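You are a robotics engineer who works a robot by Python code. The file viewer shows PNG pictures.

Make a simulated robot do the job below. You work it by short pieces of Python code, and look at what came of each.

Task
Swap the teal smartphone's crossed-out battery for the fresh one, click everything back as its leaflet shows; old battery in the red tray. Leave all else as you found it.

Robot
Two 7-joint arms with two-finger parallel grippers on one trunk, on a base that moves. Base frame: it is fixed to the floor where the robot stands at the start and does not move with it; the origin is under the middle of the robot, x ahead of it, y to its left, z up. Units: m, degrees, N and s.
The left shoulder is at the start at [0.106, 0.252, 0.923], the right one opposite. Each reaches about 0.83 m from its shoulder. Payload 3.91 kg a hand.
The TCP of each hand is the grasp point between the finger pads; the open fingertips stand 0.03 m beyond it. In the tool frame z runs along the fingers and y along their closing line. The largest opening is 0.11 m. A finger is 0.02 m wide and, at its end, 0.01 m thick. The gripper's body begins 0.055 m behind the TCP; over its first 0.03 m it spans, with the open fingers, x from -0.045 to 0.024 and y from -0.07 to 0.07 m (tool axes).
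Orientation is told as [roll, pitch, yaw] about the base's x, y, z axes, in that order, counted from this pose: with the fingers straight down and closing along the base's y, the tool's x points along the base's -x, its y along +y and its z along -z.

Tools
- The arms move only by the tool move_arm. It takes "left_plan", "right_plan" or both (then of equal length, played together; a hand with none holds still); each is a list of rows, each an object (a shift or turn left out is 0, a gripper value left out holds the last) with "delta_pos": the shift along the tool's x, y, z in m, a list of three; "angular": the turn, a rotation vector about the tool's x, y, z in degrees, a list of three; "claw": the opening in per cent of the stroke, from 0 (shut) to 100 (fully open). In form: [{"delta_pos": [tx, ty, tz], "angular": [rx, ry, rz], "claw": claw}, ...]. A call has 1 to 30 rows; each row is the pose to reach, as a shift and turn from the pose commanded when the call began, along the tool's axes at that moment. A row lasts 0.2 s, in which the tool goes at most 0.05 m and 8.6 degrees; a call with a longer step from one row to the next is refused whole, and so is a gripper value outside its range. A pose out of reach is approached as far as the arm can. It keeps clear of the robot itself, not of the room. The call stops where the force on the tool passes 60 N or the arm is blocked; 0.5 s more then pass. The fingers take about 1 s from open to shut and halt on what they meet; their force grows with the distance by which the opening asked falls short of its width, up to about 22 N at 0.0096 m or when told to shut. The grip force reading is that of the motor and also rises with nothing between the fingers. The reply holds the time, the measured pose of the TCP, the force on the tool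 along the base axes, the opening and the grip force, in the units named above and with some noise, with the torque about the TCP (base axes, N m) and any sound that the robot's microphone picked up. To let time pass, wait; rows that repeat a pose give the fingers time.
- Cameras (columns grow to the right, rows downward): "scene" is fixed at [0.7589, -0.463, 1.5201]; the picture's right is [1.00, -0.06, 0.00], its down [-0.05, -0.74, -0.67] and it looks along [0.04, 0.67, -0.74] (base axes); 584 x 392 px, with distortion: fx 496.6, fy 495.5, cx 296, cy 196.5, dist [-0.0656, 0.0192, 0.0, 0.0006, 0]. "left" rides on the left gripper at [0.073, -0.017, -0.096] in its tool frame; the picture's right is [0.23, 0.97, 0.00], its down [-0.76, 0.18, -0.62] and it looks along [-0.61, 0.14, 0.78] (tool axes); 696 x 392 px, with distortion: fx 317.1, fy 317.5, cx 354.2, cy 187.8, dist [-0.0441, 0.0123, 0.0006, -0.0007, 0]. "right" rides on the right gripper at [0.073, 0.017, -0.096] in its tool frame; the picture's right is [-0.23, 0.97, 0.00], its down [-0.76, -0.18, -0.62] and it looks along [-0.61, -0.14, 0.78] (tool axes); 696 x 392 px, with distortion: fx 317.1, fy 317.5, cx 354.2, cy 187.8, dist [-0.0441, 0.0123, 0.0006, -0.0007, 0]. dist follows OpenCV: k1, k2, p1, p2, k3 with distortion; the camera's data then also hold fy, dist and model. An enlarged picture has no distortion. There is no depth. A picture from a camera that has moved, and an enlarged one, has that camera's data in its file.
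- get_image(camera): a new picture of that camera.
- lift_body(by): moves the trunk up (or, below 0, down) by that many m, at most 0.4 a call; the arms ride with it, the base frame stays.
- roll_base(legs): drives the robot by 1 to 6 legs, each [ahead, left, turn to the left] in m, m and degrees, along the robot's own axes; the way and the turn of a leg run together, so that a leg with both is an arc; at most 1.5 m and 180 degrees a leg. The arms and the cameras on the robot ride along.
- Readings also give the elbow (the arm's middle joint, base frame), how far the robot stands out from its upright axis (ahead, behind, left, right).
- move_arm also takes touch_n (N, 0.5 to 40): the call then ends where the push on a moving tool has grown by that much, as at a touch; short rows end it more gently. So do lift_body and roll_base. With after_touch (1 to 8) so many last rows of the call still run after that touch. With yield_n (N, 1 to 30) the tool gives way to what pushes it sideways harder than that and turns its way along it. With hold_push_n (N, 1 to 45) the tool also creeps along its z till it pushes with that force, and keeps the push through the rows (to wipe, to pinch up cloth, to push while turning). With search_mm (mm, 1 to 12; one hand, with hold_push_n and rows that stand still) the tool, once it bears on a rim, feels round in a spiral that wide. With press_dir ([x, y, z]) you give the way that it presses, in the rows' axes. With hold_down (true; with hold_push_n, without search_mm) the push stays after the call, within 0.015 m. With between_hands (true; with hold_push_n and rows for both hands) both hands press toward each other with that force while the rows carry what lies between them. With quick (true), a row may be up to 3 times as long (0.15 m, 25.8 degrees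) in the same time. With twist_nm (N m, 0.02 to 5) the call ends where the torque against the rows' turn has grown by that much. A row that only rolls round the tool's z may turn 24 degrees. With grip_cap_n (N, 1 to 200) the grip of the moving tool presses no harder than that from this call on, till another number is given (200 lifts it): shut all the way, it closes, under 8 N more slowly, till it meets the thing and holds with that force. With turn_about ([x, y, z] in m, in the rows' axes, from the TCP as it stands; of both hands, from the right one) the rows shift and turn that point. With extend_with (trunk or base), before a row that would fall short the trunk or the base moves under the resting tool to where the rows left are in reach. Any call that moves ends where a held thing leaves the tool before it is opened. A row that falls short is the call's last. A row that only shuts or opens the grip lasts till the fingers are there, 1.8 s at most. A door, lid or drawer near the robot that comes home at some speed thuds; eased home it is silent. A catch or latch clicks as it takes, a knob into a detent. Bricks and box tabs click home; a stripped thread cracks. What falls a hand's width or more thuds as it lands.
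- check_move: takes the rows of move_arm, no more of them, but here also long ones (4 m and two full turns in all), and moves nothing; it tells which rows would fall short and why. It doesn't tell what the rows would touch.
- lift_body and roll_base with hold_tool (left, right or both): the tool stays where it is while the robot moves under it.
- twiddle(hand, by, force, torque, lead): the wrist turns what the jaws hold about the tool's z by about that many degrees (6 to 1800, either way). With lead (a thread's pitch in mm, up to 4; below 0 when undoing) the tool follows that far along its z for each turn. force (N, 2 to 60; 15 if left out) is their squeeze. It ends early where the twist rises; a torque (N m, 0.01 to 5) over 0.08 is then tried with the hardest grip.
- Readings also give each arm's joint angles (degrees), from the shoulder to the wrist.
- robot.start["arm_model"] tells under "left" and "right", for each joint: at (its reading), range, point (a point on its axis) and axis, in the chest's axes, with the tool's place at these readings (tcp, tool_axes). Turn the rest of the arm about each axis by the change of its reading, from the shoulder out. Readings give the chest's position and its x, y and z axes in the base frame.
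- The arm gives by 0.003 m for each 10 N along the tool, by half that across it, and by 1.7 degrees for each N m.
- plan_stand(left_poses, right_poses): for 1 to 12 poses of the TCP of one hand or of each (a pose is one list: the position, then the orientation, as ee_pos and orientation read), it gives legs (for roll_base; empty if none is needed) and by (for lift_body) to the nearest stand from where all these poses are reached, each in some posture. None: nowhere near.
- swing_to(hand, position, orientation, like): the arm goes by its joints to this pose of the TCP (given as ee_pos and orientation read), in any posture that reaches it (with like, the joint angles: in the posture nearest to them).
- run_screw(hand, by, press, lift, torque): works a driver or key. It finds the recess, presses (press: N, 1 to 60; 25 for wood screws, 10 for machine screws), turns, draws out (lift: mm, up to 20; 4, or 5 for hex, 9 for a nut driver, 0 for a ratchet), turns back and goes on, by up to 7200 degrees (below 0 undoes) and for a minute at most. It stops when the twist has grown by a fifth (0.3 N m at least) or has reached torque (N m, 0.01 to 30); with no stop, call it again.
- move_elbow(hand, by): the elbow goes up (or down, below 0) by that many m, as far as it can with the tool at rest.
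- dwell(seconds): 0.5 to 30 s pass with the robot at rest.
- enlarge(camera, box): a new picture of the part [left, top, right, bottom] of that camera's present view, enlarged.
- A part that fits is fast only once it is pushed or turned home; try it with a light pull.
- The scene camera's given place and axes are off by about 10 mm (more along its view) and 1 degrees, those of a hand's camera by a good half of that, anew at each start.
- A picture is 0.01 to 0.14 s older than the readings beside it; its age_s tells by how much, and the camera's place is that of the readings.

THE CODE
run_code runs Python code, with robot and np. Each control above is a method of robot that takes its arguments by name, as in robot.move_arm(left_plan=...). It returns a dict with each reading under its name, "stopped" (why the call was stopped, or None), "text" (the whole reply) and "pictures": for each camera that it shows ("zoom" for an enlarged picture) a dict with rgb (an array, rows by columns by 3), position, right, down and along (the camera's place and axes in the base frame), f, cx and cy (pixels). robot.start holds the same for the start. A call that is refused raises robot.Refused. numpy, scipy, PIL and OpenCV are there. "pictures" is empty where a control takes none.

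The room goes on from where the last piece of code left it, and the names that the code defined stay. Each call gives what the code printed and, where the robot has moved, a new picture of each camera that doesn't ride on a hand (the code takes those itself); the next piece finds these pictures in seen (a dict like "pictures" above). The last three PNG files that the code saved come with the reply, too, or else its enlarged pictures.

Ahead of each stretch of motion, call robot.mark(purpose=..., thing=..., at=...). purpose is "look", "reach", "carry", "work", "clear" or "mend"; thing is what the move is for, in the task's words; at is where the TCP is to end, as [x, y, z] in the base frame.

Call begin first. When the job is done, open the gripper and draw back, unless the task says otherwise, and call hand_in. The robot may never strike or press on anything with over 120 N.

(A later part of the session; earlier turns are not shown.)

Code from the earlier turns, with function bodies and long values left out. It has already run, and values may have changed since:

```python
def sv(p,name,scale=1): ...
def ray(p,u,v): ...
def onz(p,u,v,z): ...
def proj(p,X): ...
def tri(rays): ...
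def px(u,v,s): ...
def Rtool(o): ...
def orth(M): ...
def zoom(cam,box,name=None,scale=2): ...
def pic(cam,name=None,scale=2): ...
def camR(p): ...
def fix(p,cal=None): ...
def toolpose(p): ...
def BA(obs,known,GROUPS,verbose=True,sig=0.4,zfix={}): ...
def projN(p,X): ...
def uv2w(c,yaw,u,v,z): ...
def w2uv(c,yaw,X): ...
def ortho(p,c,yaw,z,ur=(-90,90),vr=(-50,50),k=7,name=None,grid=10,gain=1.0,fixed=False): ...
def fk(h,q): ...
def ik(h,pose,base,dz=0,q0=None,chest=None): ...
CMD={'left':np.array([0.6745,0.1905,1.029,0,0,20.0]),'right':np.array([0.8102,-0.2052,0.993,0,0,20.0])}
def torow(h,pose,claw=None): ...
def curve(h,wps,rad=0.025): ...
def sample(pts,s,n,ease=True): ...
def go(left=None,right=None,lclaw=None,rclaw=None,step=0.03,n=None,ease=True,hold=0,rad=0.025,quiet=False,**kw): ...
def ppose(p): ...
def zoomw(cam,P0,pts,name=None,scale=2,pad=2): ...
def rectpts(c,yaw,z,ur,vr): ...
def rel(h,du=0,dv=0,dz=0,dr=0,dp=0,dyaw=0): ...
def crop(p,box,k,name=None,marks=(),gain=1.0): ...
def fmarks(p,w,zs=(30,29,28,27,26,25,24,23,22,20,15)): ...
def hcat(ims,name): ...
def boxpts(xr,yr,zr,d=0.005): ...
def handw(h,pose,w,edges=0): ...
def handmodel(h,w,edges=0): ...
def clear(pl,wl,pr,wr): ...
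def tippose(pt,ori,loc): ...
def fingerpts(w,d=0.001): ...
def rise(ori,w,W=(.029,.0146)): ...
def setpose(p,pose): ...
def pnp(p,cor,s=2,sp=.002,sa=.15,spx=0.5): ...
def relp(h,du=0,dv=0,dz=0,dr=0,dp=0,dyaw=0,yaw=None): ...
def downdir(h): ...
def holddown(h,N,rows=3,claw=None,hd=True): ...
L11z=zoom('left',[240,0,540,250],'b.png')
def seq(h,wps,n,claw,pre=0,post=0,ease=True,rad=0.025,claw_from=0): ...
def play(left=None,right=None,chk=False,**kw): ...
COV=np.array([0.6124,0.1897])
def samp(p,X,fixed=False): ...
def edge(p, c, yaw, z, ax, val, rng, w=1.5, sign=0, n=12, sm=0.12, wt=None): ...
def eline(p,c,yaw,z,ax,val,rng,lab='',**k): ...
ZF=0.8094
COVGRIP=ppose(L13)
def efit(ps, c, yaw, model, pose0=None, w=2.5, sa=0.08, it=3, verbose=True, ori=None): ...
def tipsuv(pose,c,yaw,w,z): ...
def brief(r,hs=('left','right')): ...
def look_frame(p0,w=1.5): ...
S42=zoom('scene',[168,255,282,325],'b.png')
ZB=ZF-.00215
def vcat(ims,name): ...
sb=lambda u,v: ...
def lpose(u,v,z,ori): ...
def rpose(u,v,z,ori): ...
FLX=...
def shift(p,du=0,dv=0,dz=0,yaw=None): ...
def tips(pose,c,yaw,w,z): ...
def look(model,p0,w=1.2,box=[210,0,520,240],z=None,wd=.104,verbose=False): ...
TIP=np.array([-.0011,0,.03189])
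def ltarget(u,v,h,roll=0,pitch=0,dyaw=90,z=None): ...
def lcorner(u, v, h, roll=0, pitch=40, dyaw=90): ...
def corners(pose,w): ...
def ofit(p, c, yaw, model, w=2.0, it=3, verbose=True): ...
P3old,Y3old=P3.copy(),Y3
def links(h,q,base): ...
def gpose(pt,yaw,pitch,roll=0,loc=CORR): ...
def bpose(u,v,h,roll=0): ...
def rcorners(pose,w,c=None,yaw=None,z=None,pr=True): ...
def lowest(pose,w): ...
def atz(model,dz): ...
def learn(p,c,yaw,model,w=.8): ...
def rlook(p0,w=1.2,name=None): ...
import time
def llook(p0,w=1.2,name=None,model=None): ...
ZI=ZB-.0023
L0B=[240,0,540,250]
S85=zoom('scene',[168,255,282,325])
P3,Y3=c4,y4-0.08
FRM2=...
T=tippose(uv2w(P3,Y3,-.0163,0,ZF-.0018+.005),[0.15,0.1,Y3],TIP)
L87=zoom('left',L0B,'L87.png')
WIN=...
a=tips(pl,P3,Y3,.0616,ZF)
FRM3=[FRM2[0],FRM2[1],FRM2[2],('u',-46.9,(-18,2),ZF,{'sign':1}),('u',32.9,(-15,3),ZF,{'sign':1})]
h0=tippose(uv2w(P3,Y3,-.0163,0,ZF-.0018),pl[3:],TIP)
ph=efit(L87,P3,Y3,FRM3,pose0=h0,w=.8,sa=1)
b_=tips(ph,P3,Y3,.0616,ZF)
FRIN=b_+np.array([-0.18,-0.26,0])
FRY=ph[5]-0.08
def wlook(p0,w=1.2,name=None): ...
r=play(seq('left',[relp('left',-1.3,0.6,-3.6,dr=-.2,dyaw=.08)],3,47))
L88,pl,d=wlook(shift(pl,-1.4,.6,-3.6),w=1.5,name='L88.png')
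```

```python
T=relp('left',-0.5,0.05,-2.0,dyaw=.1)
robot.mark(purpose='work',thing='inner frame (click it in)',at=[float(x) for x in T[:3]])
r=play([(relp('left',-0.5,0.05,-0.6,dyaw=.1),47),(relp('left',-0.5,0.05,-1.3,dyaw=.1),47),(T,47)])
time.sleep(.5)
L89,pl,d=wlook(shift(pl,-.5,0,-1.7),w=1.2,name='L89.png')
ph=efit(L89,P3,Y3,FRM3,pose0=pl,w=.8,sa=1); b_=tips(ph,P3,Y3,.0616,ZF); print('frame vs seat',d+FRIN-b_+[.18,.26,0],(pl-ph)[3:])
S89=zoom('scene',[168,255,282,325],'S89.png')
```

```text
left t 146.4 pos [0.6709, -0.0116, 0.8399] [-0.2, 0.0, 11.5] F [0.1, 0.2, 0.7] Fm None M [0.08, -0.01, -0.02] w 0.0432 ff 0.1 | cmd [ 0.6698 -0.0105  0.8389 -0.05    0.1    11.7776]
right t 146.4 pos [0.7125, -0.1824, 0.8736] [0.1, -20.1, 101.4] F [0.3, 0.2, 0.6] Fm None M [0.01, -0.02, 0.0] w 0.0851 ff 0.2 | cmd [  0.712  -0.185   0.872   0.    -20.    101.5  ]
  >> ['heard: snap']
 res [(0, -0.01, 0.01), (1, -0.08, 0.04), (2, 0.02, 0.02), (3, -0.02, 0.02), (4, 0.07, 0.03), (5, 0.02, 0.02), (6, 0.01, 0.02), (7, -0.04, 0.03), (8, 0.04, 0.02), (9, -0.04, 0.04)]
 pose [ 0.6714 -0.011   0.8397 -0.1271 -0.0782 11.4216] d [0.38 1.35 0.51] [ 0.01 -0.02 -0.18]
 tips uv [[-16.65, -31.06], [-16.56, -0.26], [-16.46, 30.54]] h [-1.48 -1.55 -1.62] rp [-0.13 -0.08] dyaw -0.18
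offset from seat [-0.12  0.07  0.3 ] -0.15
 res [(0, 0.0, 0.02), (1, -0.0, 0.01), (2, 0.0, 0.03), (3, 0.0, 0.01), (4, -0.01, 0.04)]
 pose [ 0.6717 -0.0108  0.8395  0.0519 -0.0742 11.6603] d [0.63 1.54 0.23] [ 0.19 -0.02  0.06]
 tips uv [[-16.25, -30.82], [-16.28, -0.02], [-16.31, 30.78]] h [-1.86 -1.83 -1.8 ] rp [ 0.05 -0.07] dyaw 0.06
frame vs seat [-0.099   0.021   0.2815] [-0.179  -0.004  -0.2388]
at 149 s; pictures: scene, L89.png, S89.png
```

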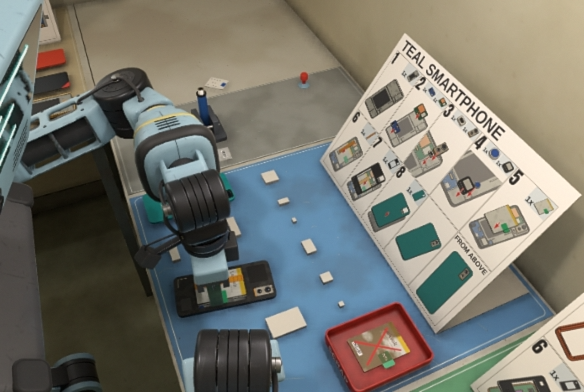

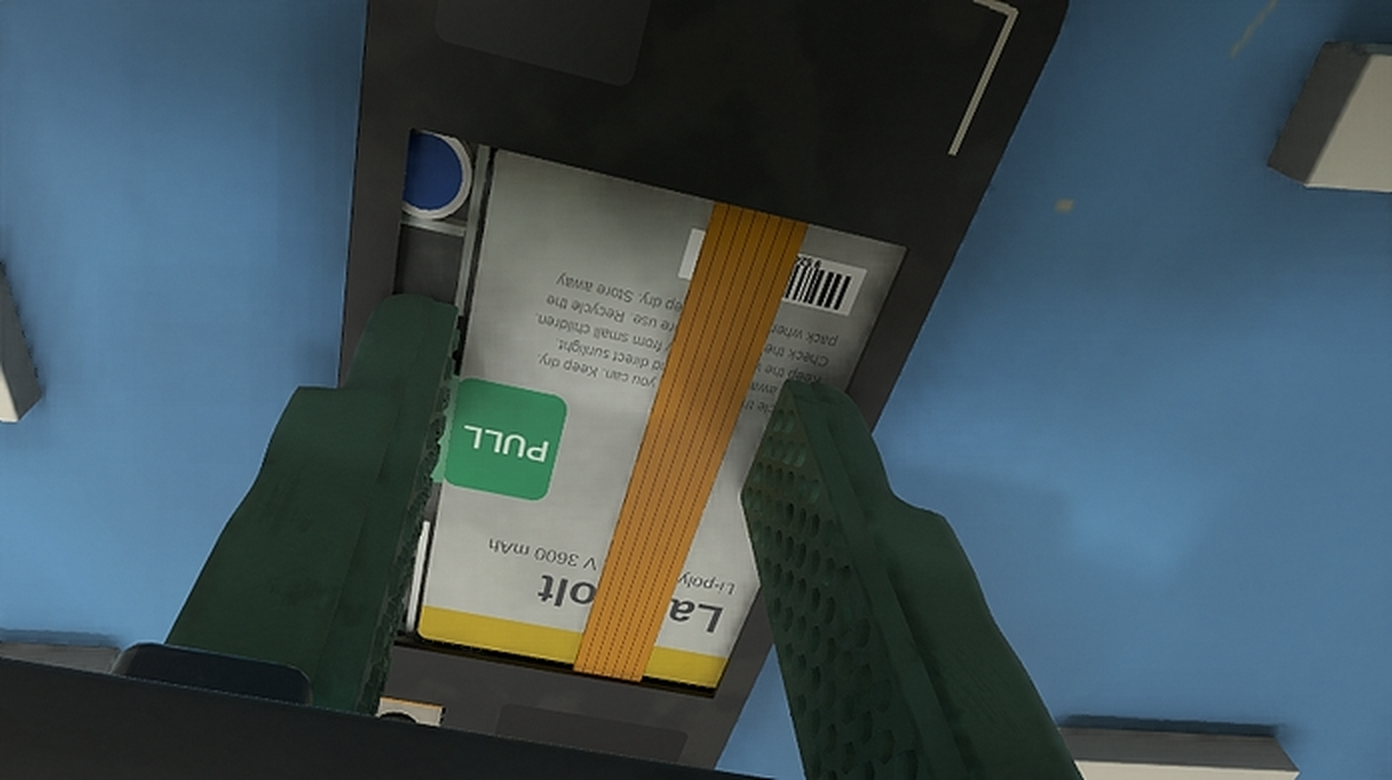

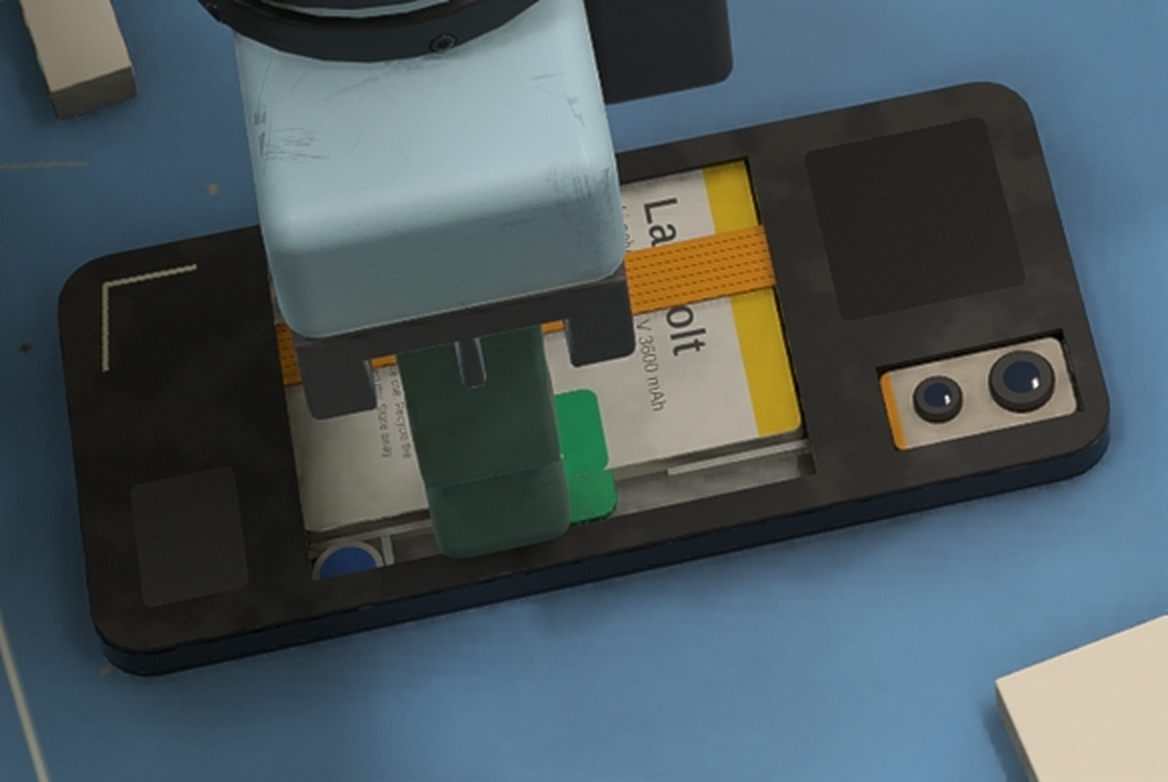

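```python
SEAT=CMD['left'].copy(); T=relp('left',0,0,2.0)
robot.mark(purpose='work',thing='inner frame (light pull to check)',at=[float(x) for x in T[:3]])
r=play(seq('left',[T],2,47,post=2))
L90=zoom('left',L0B,'L90.png'); S90=zoom('scene',[168,255,282,325],'S90.png')
p=efit(L90,P3,Y3,WIN,pose0=pl,w=1.0); a=tips(p,P3,Y3,.0616,ZF)
ph=efit(L90,P3,Y3,FRM3,pose0=pl,w=.8,sa=1); b_=tips(ph,P3,Y3,.0616,ZF); print('frame vs seat',a-b_+[.18,.26,0],(p-ph)[3:])
```

```text
left t 150.1 pos [0.671, -0.0116, 0.8401] [-0.2, 0.1, 11.5] F [0.5, 0.2, -1.5] Fm [0.21, -0.21, -1.37] M [-0.03, 0.02, 0.0] w 0.0432 ff 0.1 | cmd [ 0.6698 -0.0105  0.8409 -0.05    0.1    11.7776]
right t 150.1 pos [0.7125, -0.1823, 0.8736] [0.1, -20.1, 101.4] F [-0.1, -0.1, 0.2] Fm [-0.01, 0.05, 0.37] M [-0.02, -0.01, -0.02] w 0.0851 ff 0.1 | cmd [  0.712  -0.185   0.872   0.    -20.    101.5  ]
 res [(0, -0.02, 0.01), (1, -0.1, 0.04), (2, 0.01, 0.03), (3, 0.0, 0.02), (4, 0.08, 0.03), (5, 0.02, 0.01), (6, 0.02, 0.03), (7, -0.03, 0.03), (8, 0.09, 0.02), (9, -0.06, 0.04)]
 pose [ 0.6714 -0.011   0.8399 -0.1233  0.0647 11.4115] d [-0.07  1.06 -0.48] [ 0.01 -0.04 -0.3 ]
 tips uv [[-16.71, -31.08], [-16.61, -0.28], [-16.51, 30.52]] h [-1.37 -1.44 -1.51] rp [-0.12  0.06] dyaw -0.19
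 res [(0, 0.0, 0.02), (1, -0.0, 0.01), (2, -0.01, 0.02), (3, 0.0, 0.01), (4, -0.01, 0.04)]
 pose [ 0.6717 -0.0108  0.8395  0.0473  0.0029 11.6573] d [ 0.19  1.27 -0.87] [ 0.18 -0.1  -0.06]
 tips uv [[-16.25, -30.83], [-16.28, -0.03], [-16.31, 30.77]] h [-1.86 -1.83 -1.8 ] rp [0.05 0.  ] dyaw 0.06
frame vs seat [-0.1448  0.0048  0.3905] [-0.1706  0.0617 -0.2458]
at 152 s; pictures: scene, L90.png, S90.png
```

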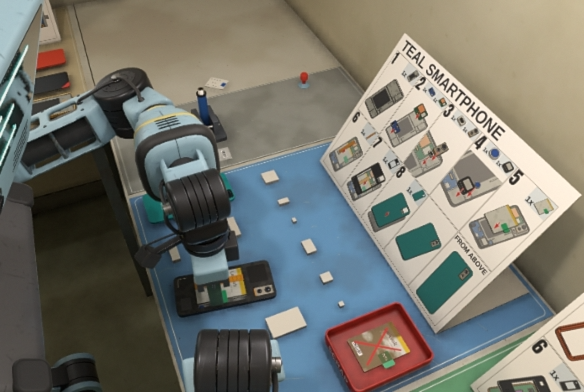

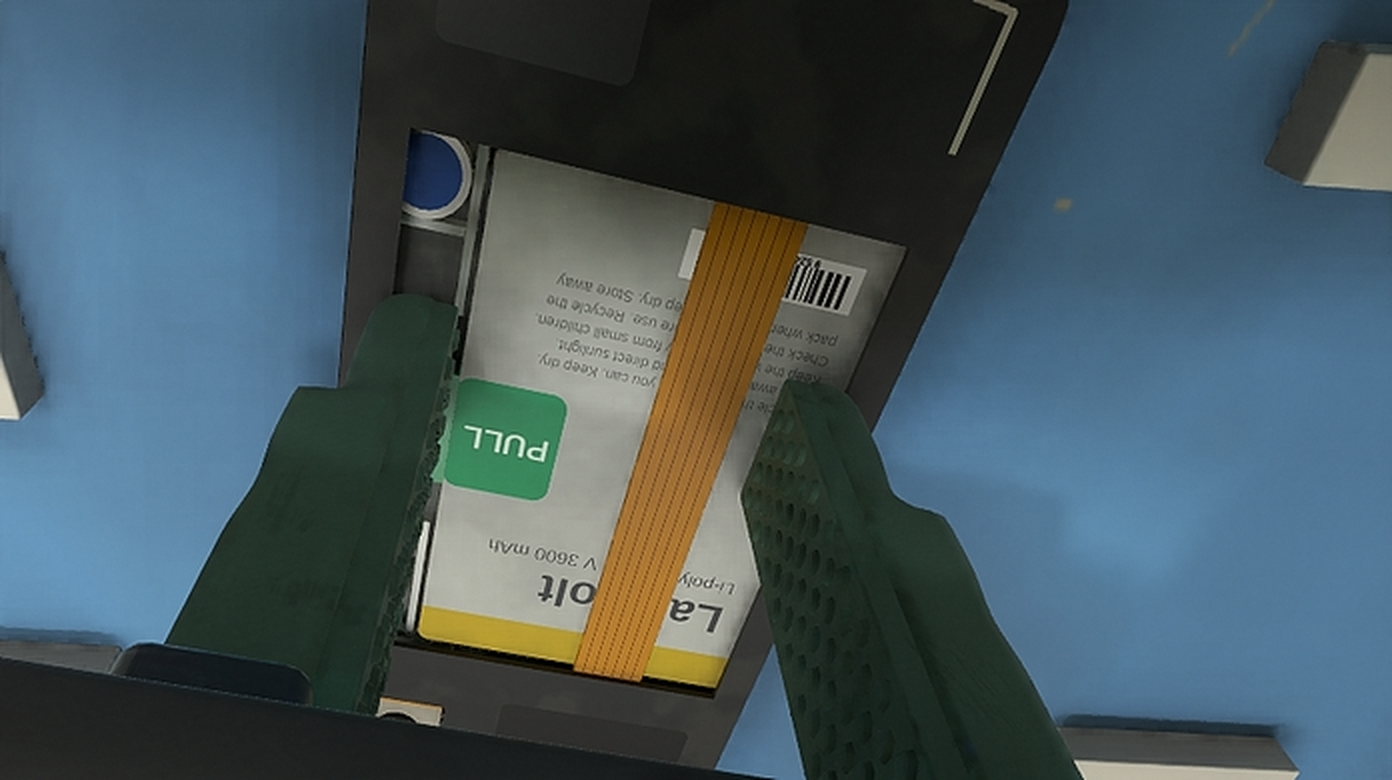

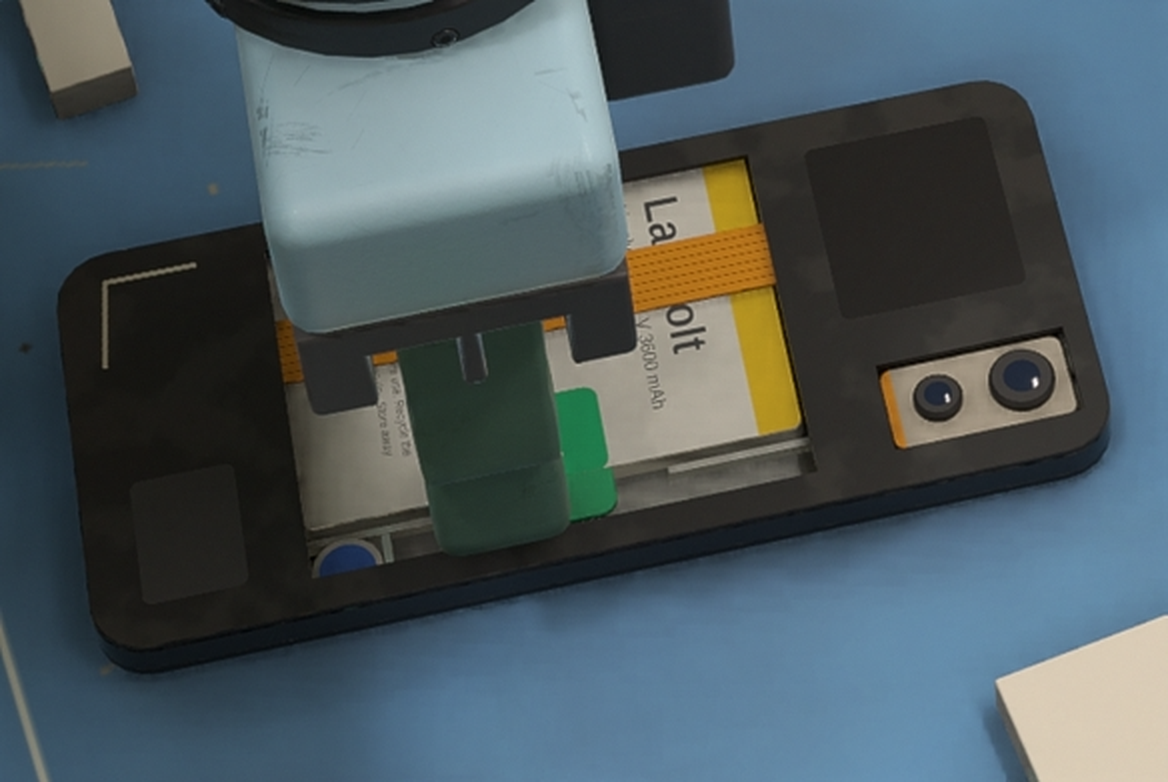

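```python
robot.mark(purpose='clear',thing='inner frame',at=[float(x) for x in SEAT[:3]])
S_=shift(SEAT,0,0,.4)
r=play([(S_,47),(S_,47),(S_,34)])
print(COVGRIP)
T=np.array(COVGRIP,float); T[2]=0.849
a=rel('left',dz=16); b_=T.copy(); b_[2]=0.857
Lw=seq('left',[a,b_,T],9,80,rad=.01,claw_from=1)
print([float(lowest(p,c*.0011)) for p,c in Lw])
robot.mark(purpose='reach',thing='back cover',at=[float(T[0]),float(T[1]),0.8385])
r=play(Lw); print(r['left_elbow'])
S91=zoom('scene',[168,255,282,325],'S91.png')
L91=zoom('left',L0B,'L91.png')
sv(L11z,'L11.png',2)
```

```text
left t 153.2 pos [0.6705, -0.011, 0.8386] [0.0, -0.1, 11.4] F [0.3, 0.6, 0.8] Fm [0.15, 0.23, 1.21] M [0.0, 0.05, 0.03] w 0.0378 ff 0.0 | cmd [ 0.6698 -0.0105  0.8393 -0.05    0.1    11.7776]
right t 153.2 pos [0.7124, -0.1823, 0.8736] [0.1, -20.1, 101.4] F [0.3, -0.5, -0.3] Fm [0.33, 0.04, -0.2] M [0.01, 0.0, 0.01] w 0.0851 ff 0.1 | cmd [  0.712  -0.185   0.872   0.    -20.    101.5  ]
[ 0.6125  0.1904  0.836  -0.0269  0.1638 20.6062]
[14.6, 17.2, 17.4, 17.7, 17.9, 18.2, 18.4, 18.6, 10.7]
left t 155.4 pos [0.6143, 0.19, 0.8471] [-0.2, 0.3, 20.4] F [-0.3, 0.9, -0.6] Fm None M [-0.02, 0.03, -0.01] w 0.0881 ff 0.0 | cmd [ 0.6125  0.1904  0.849  -0.0269  0.1638 20.6062]
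right t 155.4 pos [0.7125, -0.1824, 0.8736] [0.1, -20.1, 101.4] F [-0.8, -0.6, -0.1] Fm None M [0.01, -0.03, 0.0] w 0.0851 ff 0.0 | cmd [  0.712  -0.185   0.872   0.    -20.    101.5  ]
[0.3957, 0.3968, 0.9708]
at 155 s; pictures: scene, S91.png, L91.png, L11.png
```

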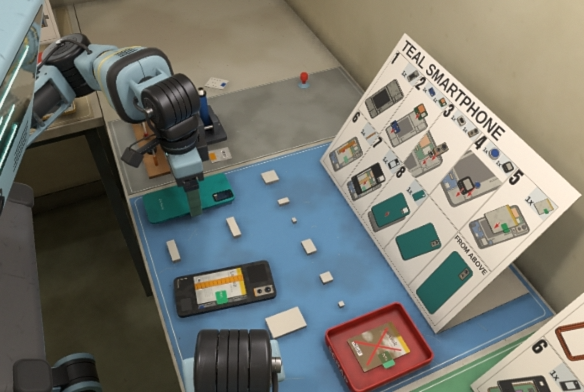

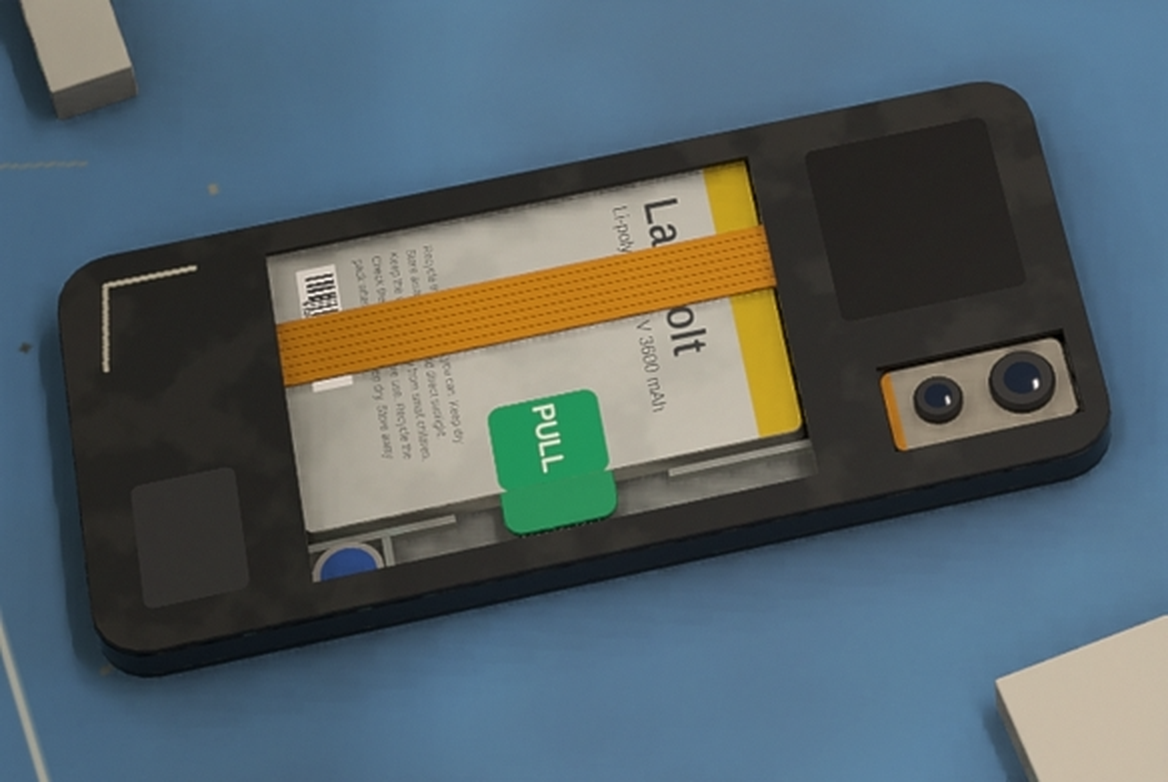

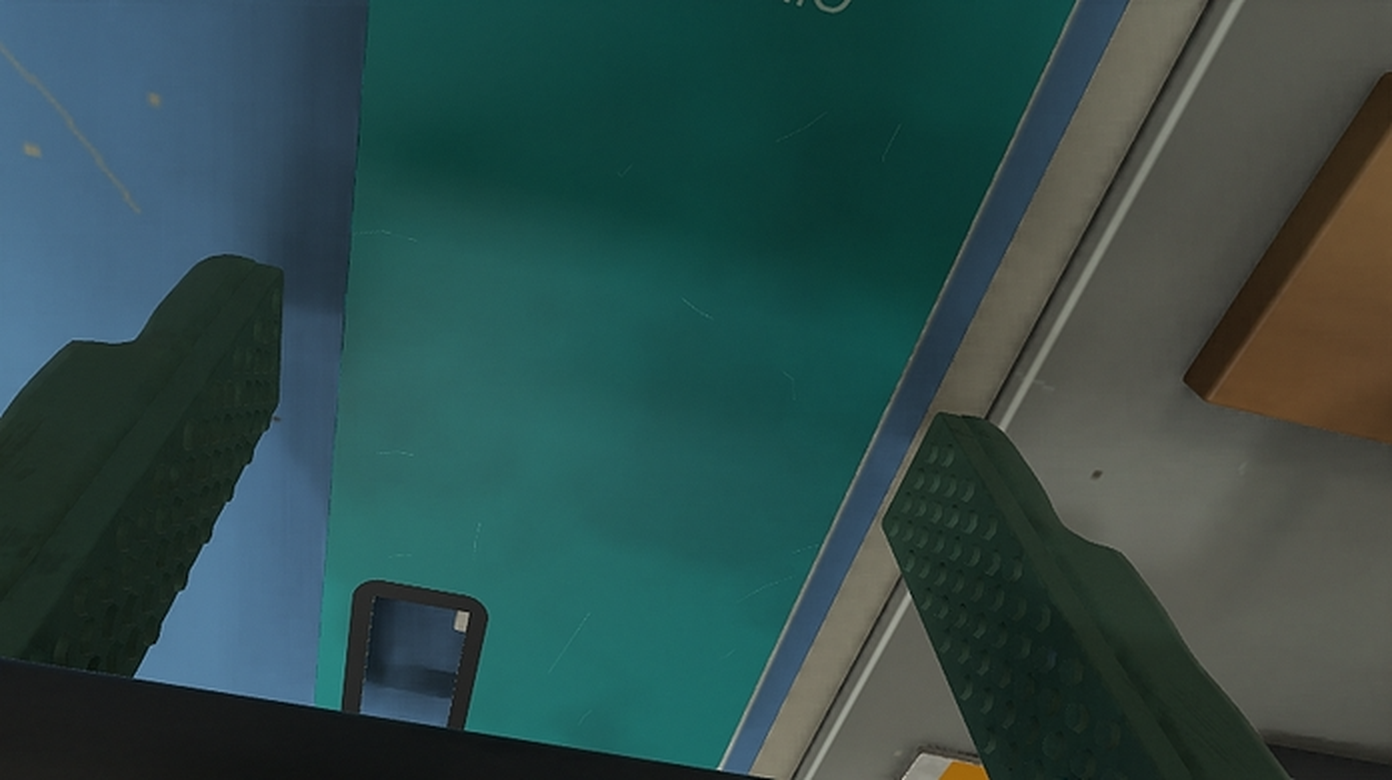

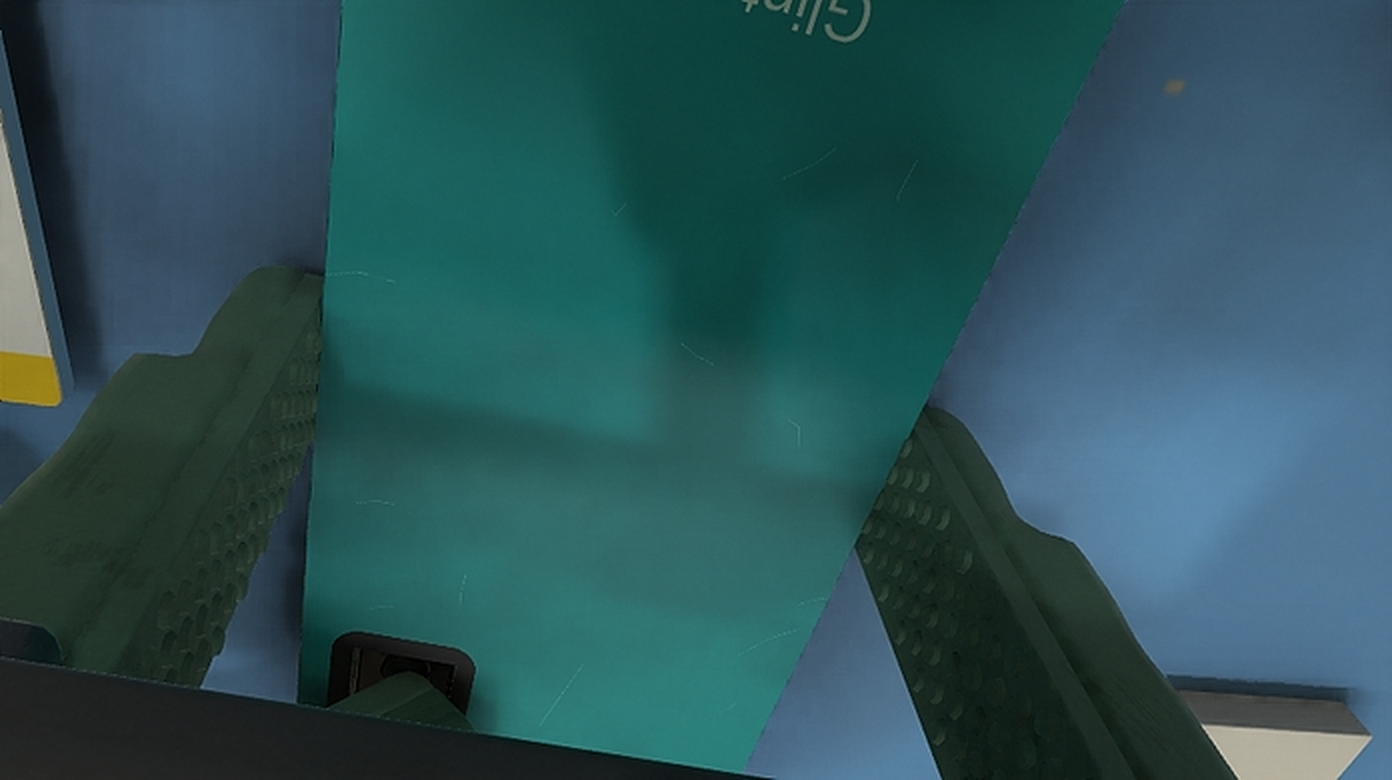

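```python
ZC=0.8109
CV=[('v',-38.1,(-35,-12),ZC,{'sign':1,'wt':[-1,2,-1]}),('v',-38.1,(25,70),ZC,{'sign':1,'wt':[-1,2,-1]}),('v',38.1,(-40,-15),ZC,{'sign':-1,'wt':[-1,2,-1]}),('v',38.1,(20,65),ZC,{'sign':-1,'wt':[-1,2,-1]}),('u',43.0,(-28,-16),ZC,{'sign':-1,'wt':[-1,2,-1]})]
L91=zoom('left',L0B)
pc=efit(L91,COV,20.6,CV,pose0=shift(ppose(L91),0,0,-2),w=3); tips(pc,COV,20.6,.088,ZC)
Sc=zoom('scene',[135,165,245,232])
FRS=learn(S89,P3,Y3,[('v',36.4,(20,68),ZF,{'sign':1}),('v',36.4,(-70,-50),ZF,{'sign':1}),('u',80.7,(-22,22),ZF,{'sign':1}),('u',-81.1,(-22,22),ZF,{'sign':-1}),('v',-31,(3,28),ZF,{'sign':1})],w=.8)
c5,y5=ofit(S91,P3,Y3,FRS,w=.8); print(w2uv(P3,Y3,c5)*1000,y5-Y3)
q89=setpose(L89,pl)
vcat([ortho(Sc,COV,20.6,ZC+.002,(-90,90),(-45,45),6,None,10,1.3),ortho(q89,P3,Y3,0.8092,(-90,90),(-100,130),4,None,10,1.3)],'o.png')
Rz=pic('right','Rz.png')
```

```text
res [(0, 0.02, 0.02), (1, -0.02, 0.01), (2, -0.01, 0.02), (3, 0.01, 0.01), (4, 0.0, 0.01)]
 pose [ 0.6146  0.1898  0.8457 -0.2446  0.0977 20.563 ] d [ 1.05 -0.26 -1.94] [ 0.    0.01 -0.03]
 tips uv [[3.15, -44.81], [3.17, -0.81], [3.2, 43.19]] h [3.07 2.88 2.69] rp [-0.24  0.1 ] dyaw -0.04
36.4 v=36.30 at 44  ang -0.09 sd 0.009 n12
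36.4 v=36.44 at -60  ang -0.13 sd 0.009 n12
80.7 u=80.61 at 0  ang 0.03 sd 0.012 n12
-81.1 u=-81.02 at 0  ang -0.02 sd 0.040 n12
-31 v=-30.93 at 16  ang -0.08 sd 0.015 n12
 res [(0, 0.06, 0.02), (1, 0.02, 0.01), (2, 0.04, 0.01), (3, -0.04, 0.03), (4, -0.08, 0.01)]
 pose [ 0.6887 -0.0073] 11.63
[-0.0018 -0.1018] 0.027688244585588606
at 155 s; pictures: o.png, Rz.png
```

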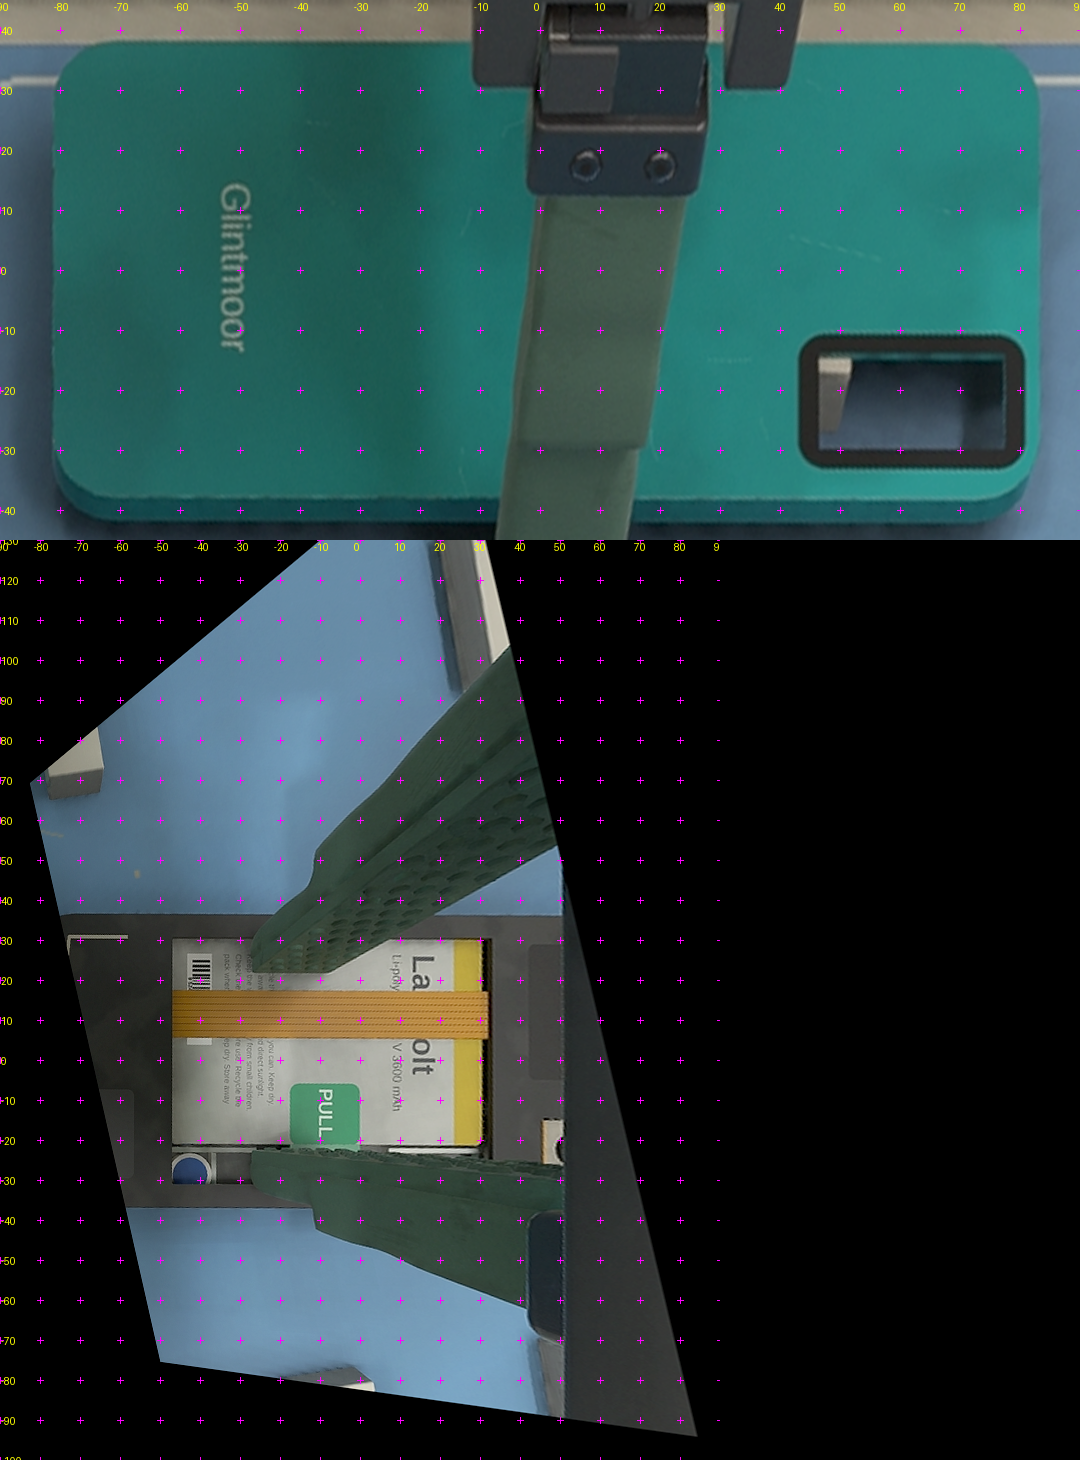

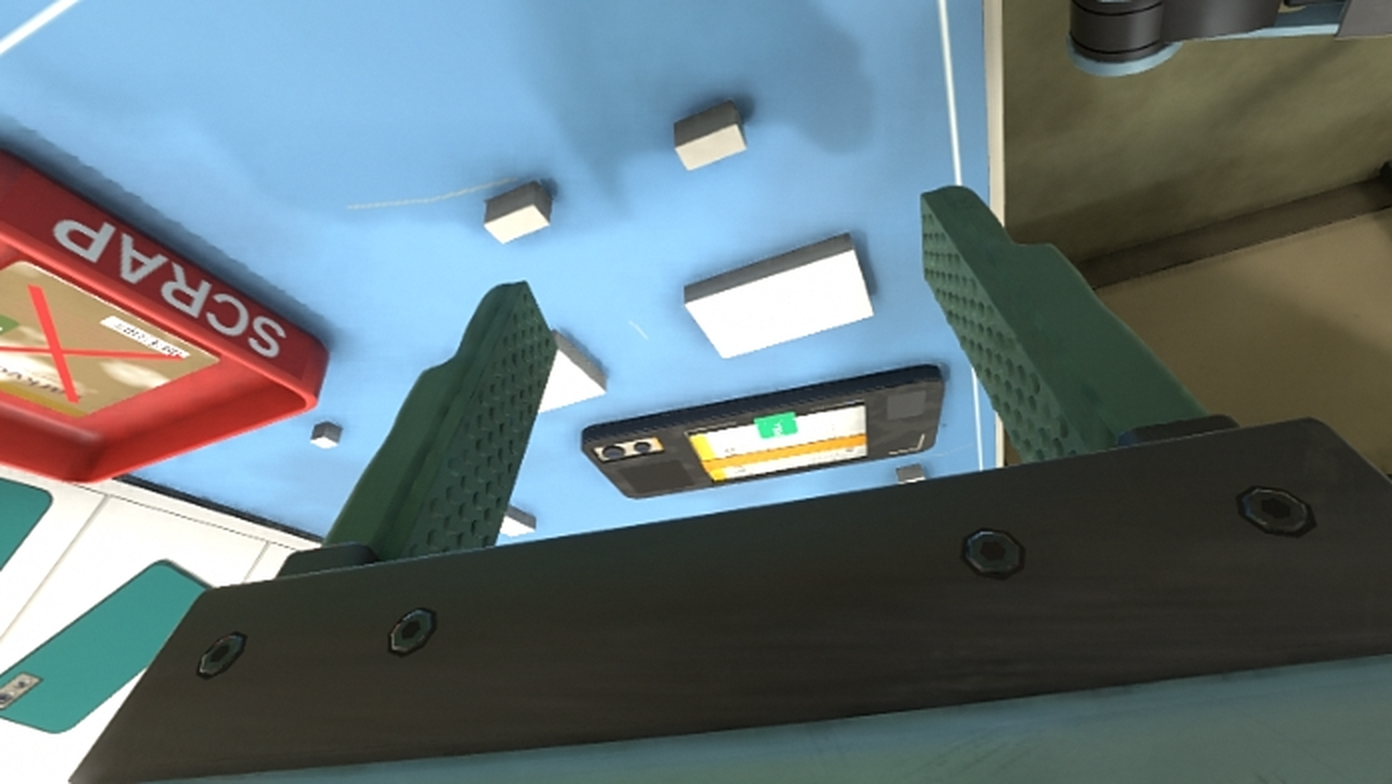

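```python
P3,Y3=c5,y5; PY=Y3
RB2=[280,160,485,262]
R91=zoom('right',RB2)
T=rel('left',-2.2,0.8,-9.6,dr=.1)
r=play(seq('left',[T],3,80)+[(T,58)]*2)
L92=zoom('left',L0B)
pc=efit(L92,COV,20.6,CV,pose0=shift(pc,-2.2,.8,-9.5,yaw=20.6),w=2); tc=tips(pc,COV,20.6,.076,ZC)
CT=tippose(uv2w(P3,Y3,(tc[0]-0.8-0.2)/1000,-.0002,ZC+tc[2]/1000+.0065),[CMD['left'][3],CMD['left'][4],Y3+.05],TIP); CT[:3]+=[-.0016,.0005,0]
print(CT)
robot.mark(purpose='carry',thing='back cover onto the phone',at=[float(x) for x in CT[:3]-[0,0,.0065]])
if 0.072<r['left_width']<0.078:
    r=play(seq('left',[rel('left',dz=18),shift(CT,0,0,12),CT],10,58,rad=.009))
    time.sleep(.4)
S93=zoom('scene',[168,255,282,325],'S93.png'); R93=zoom('right',RB2,'R93.png'); L93=zoom('left',L0B,'L93.png')
```

```text
left t 157.1 pos [0.6114, 0.1917, 0.8369] [-0.1, 0.3, 20.4] F [0.2, -1.1, -0.4] Fm [0.16, 0.15, -0.26] M [0.01, 0.0, -0.01] w 0.076 ff 21.9 | cmd [ 0.6102  0.1904  0.8394  0.0731  0.1638 20.6062]
right t 157.1 pos [0.7125, -0.1823, 0.8736] [0.1, -20.1, 101.4] F [0.1, 0.5, 0.6] Fm [0.07, -0.02, -0.21] M [-0.03, 0.05, -0.03] w 0.0851 ff 0.2 | cmd [  0.712  -0.185   0.872   0.    -20.    101.5  ]
 res [(0, 0.0, 0.03), (1, 0.0, 0.08), (2, -0.0, 0.01), (3, 0.0, 0.02), (4, -0.0, 0.02)]
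 pose [ 0.6129  0.1898  0.8349 -0.2074  0.0965 20.5136] d [ 1.68 -0.79 -3.18] [-0.    0.    0.01]
 tips uv [[1.45, -38.23], [1.51, -0.23], [1.57, 37.77]] h [-7.72 -7.86 -8.  ] rp [-0.21  0.1 ] dyaw -0.09
[ 0.6867 -0.0071  0.8414  0.0731  0.1638 11.6753]
left t 159.5 pos [0.6892, -0.0075, 0.8403] [-0.1, 0.1, 11.7] F [0.0, -0.4, 0.0] Fm None M [-0.04, -0.02, 0.02] w 0.076 ff 21.9 | cmd [ 0.6867 -0.0071  0.8414  0.0731  0.1638 11.6753]
right t 159.5 pos [0.7124, -0.1822, 0.8736] [0.1, -20.0, 101.4] F [-0.3, 0.5, 0.3] Fm None M [0.01, 0.02, 0.06] w 0.0851 ff 0.1 | cmd [  0.712  -0.185   0.872   0.    -20.    101.5  ]
at 160 s; pictures: scene, S93.png, R93.png, L93.png
```

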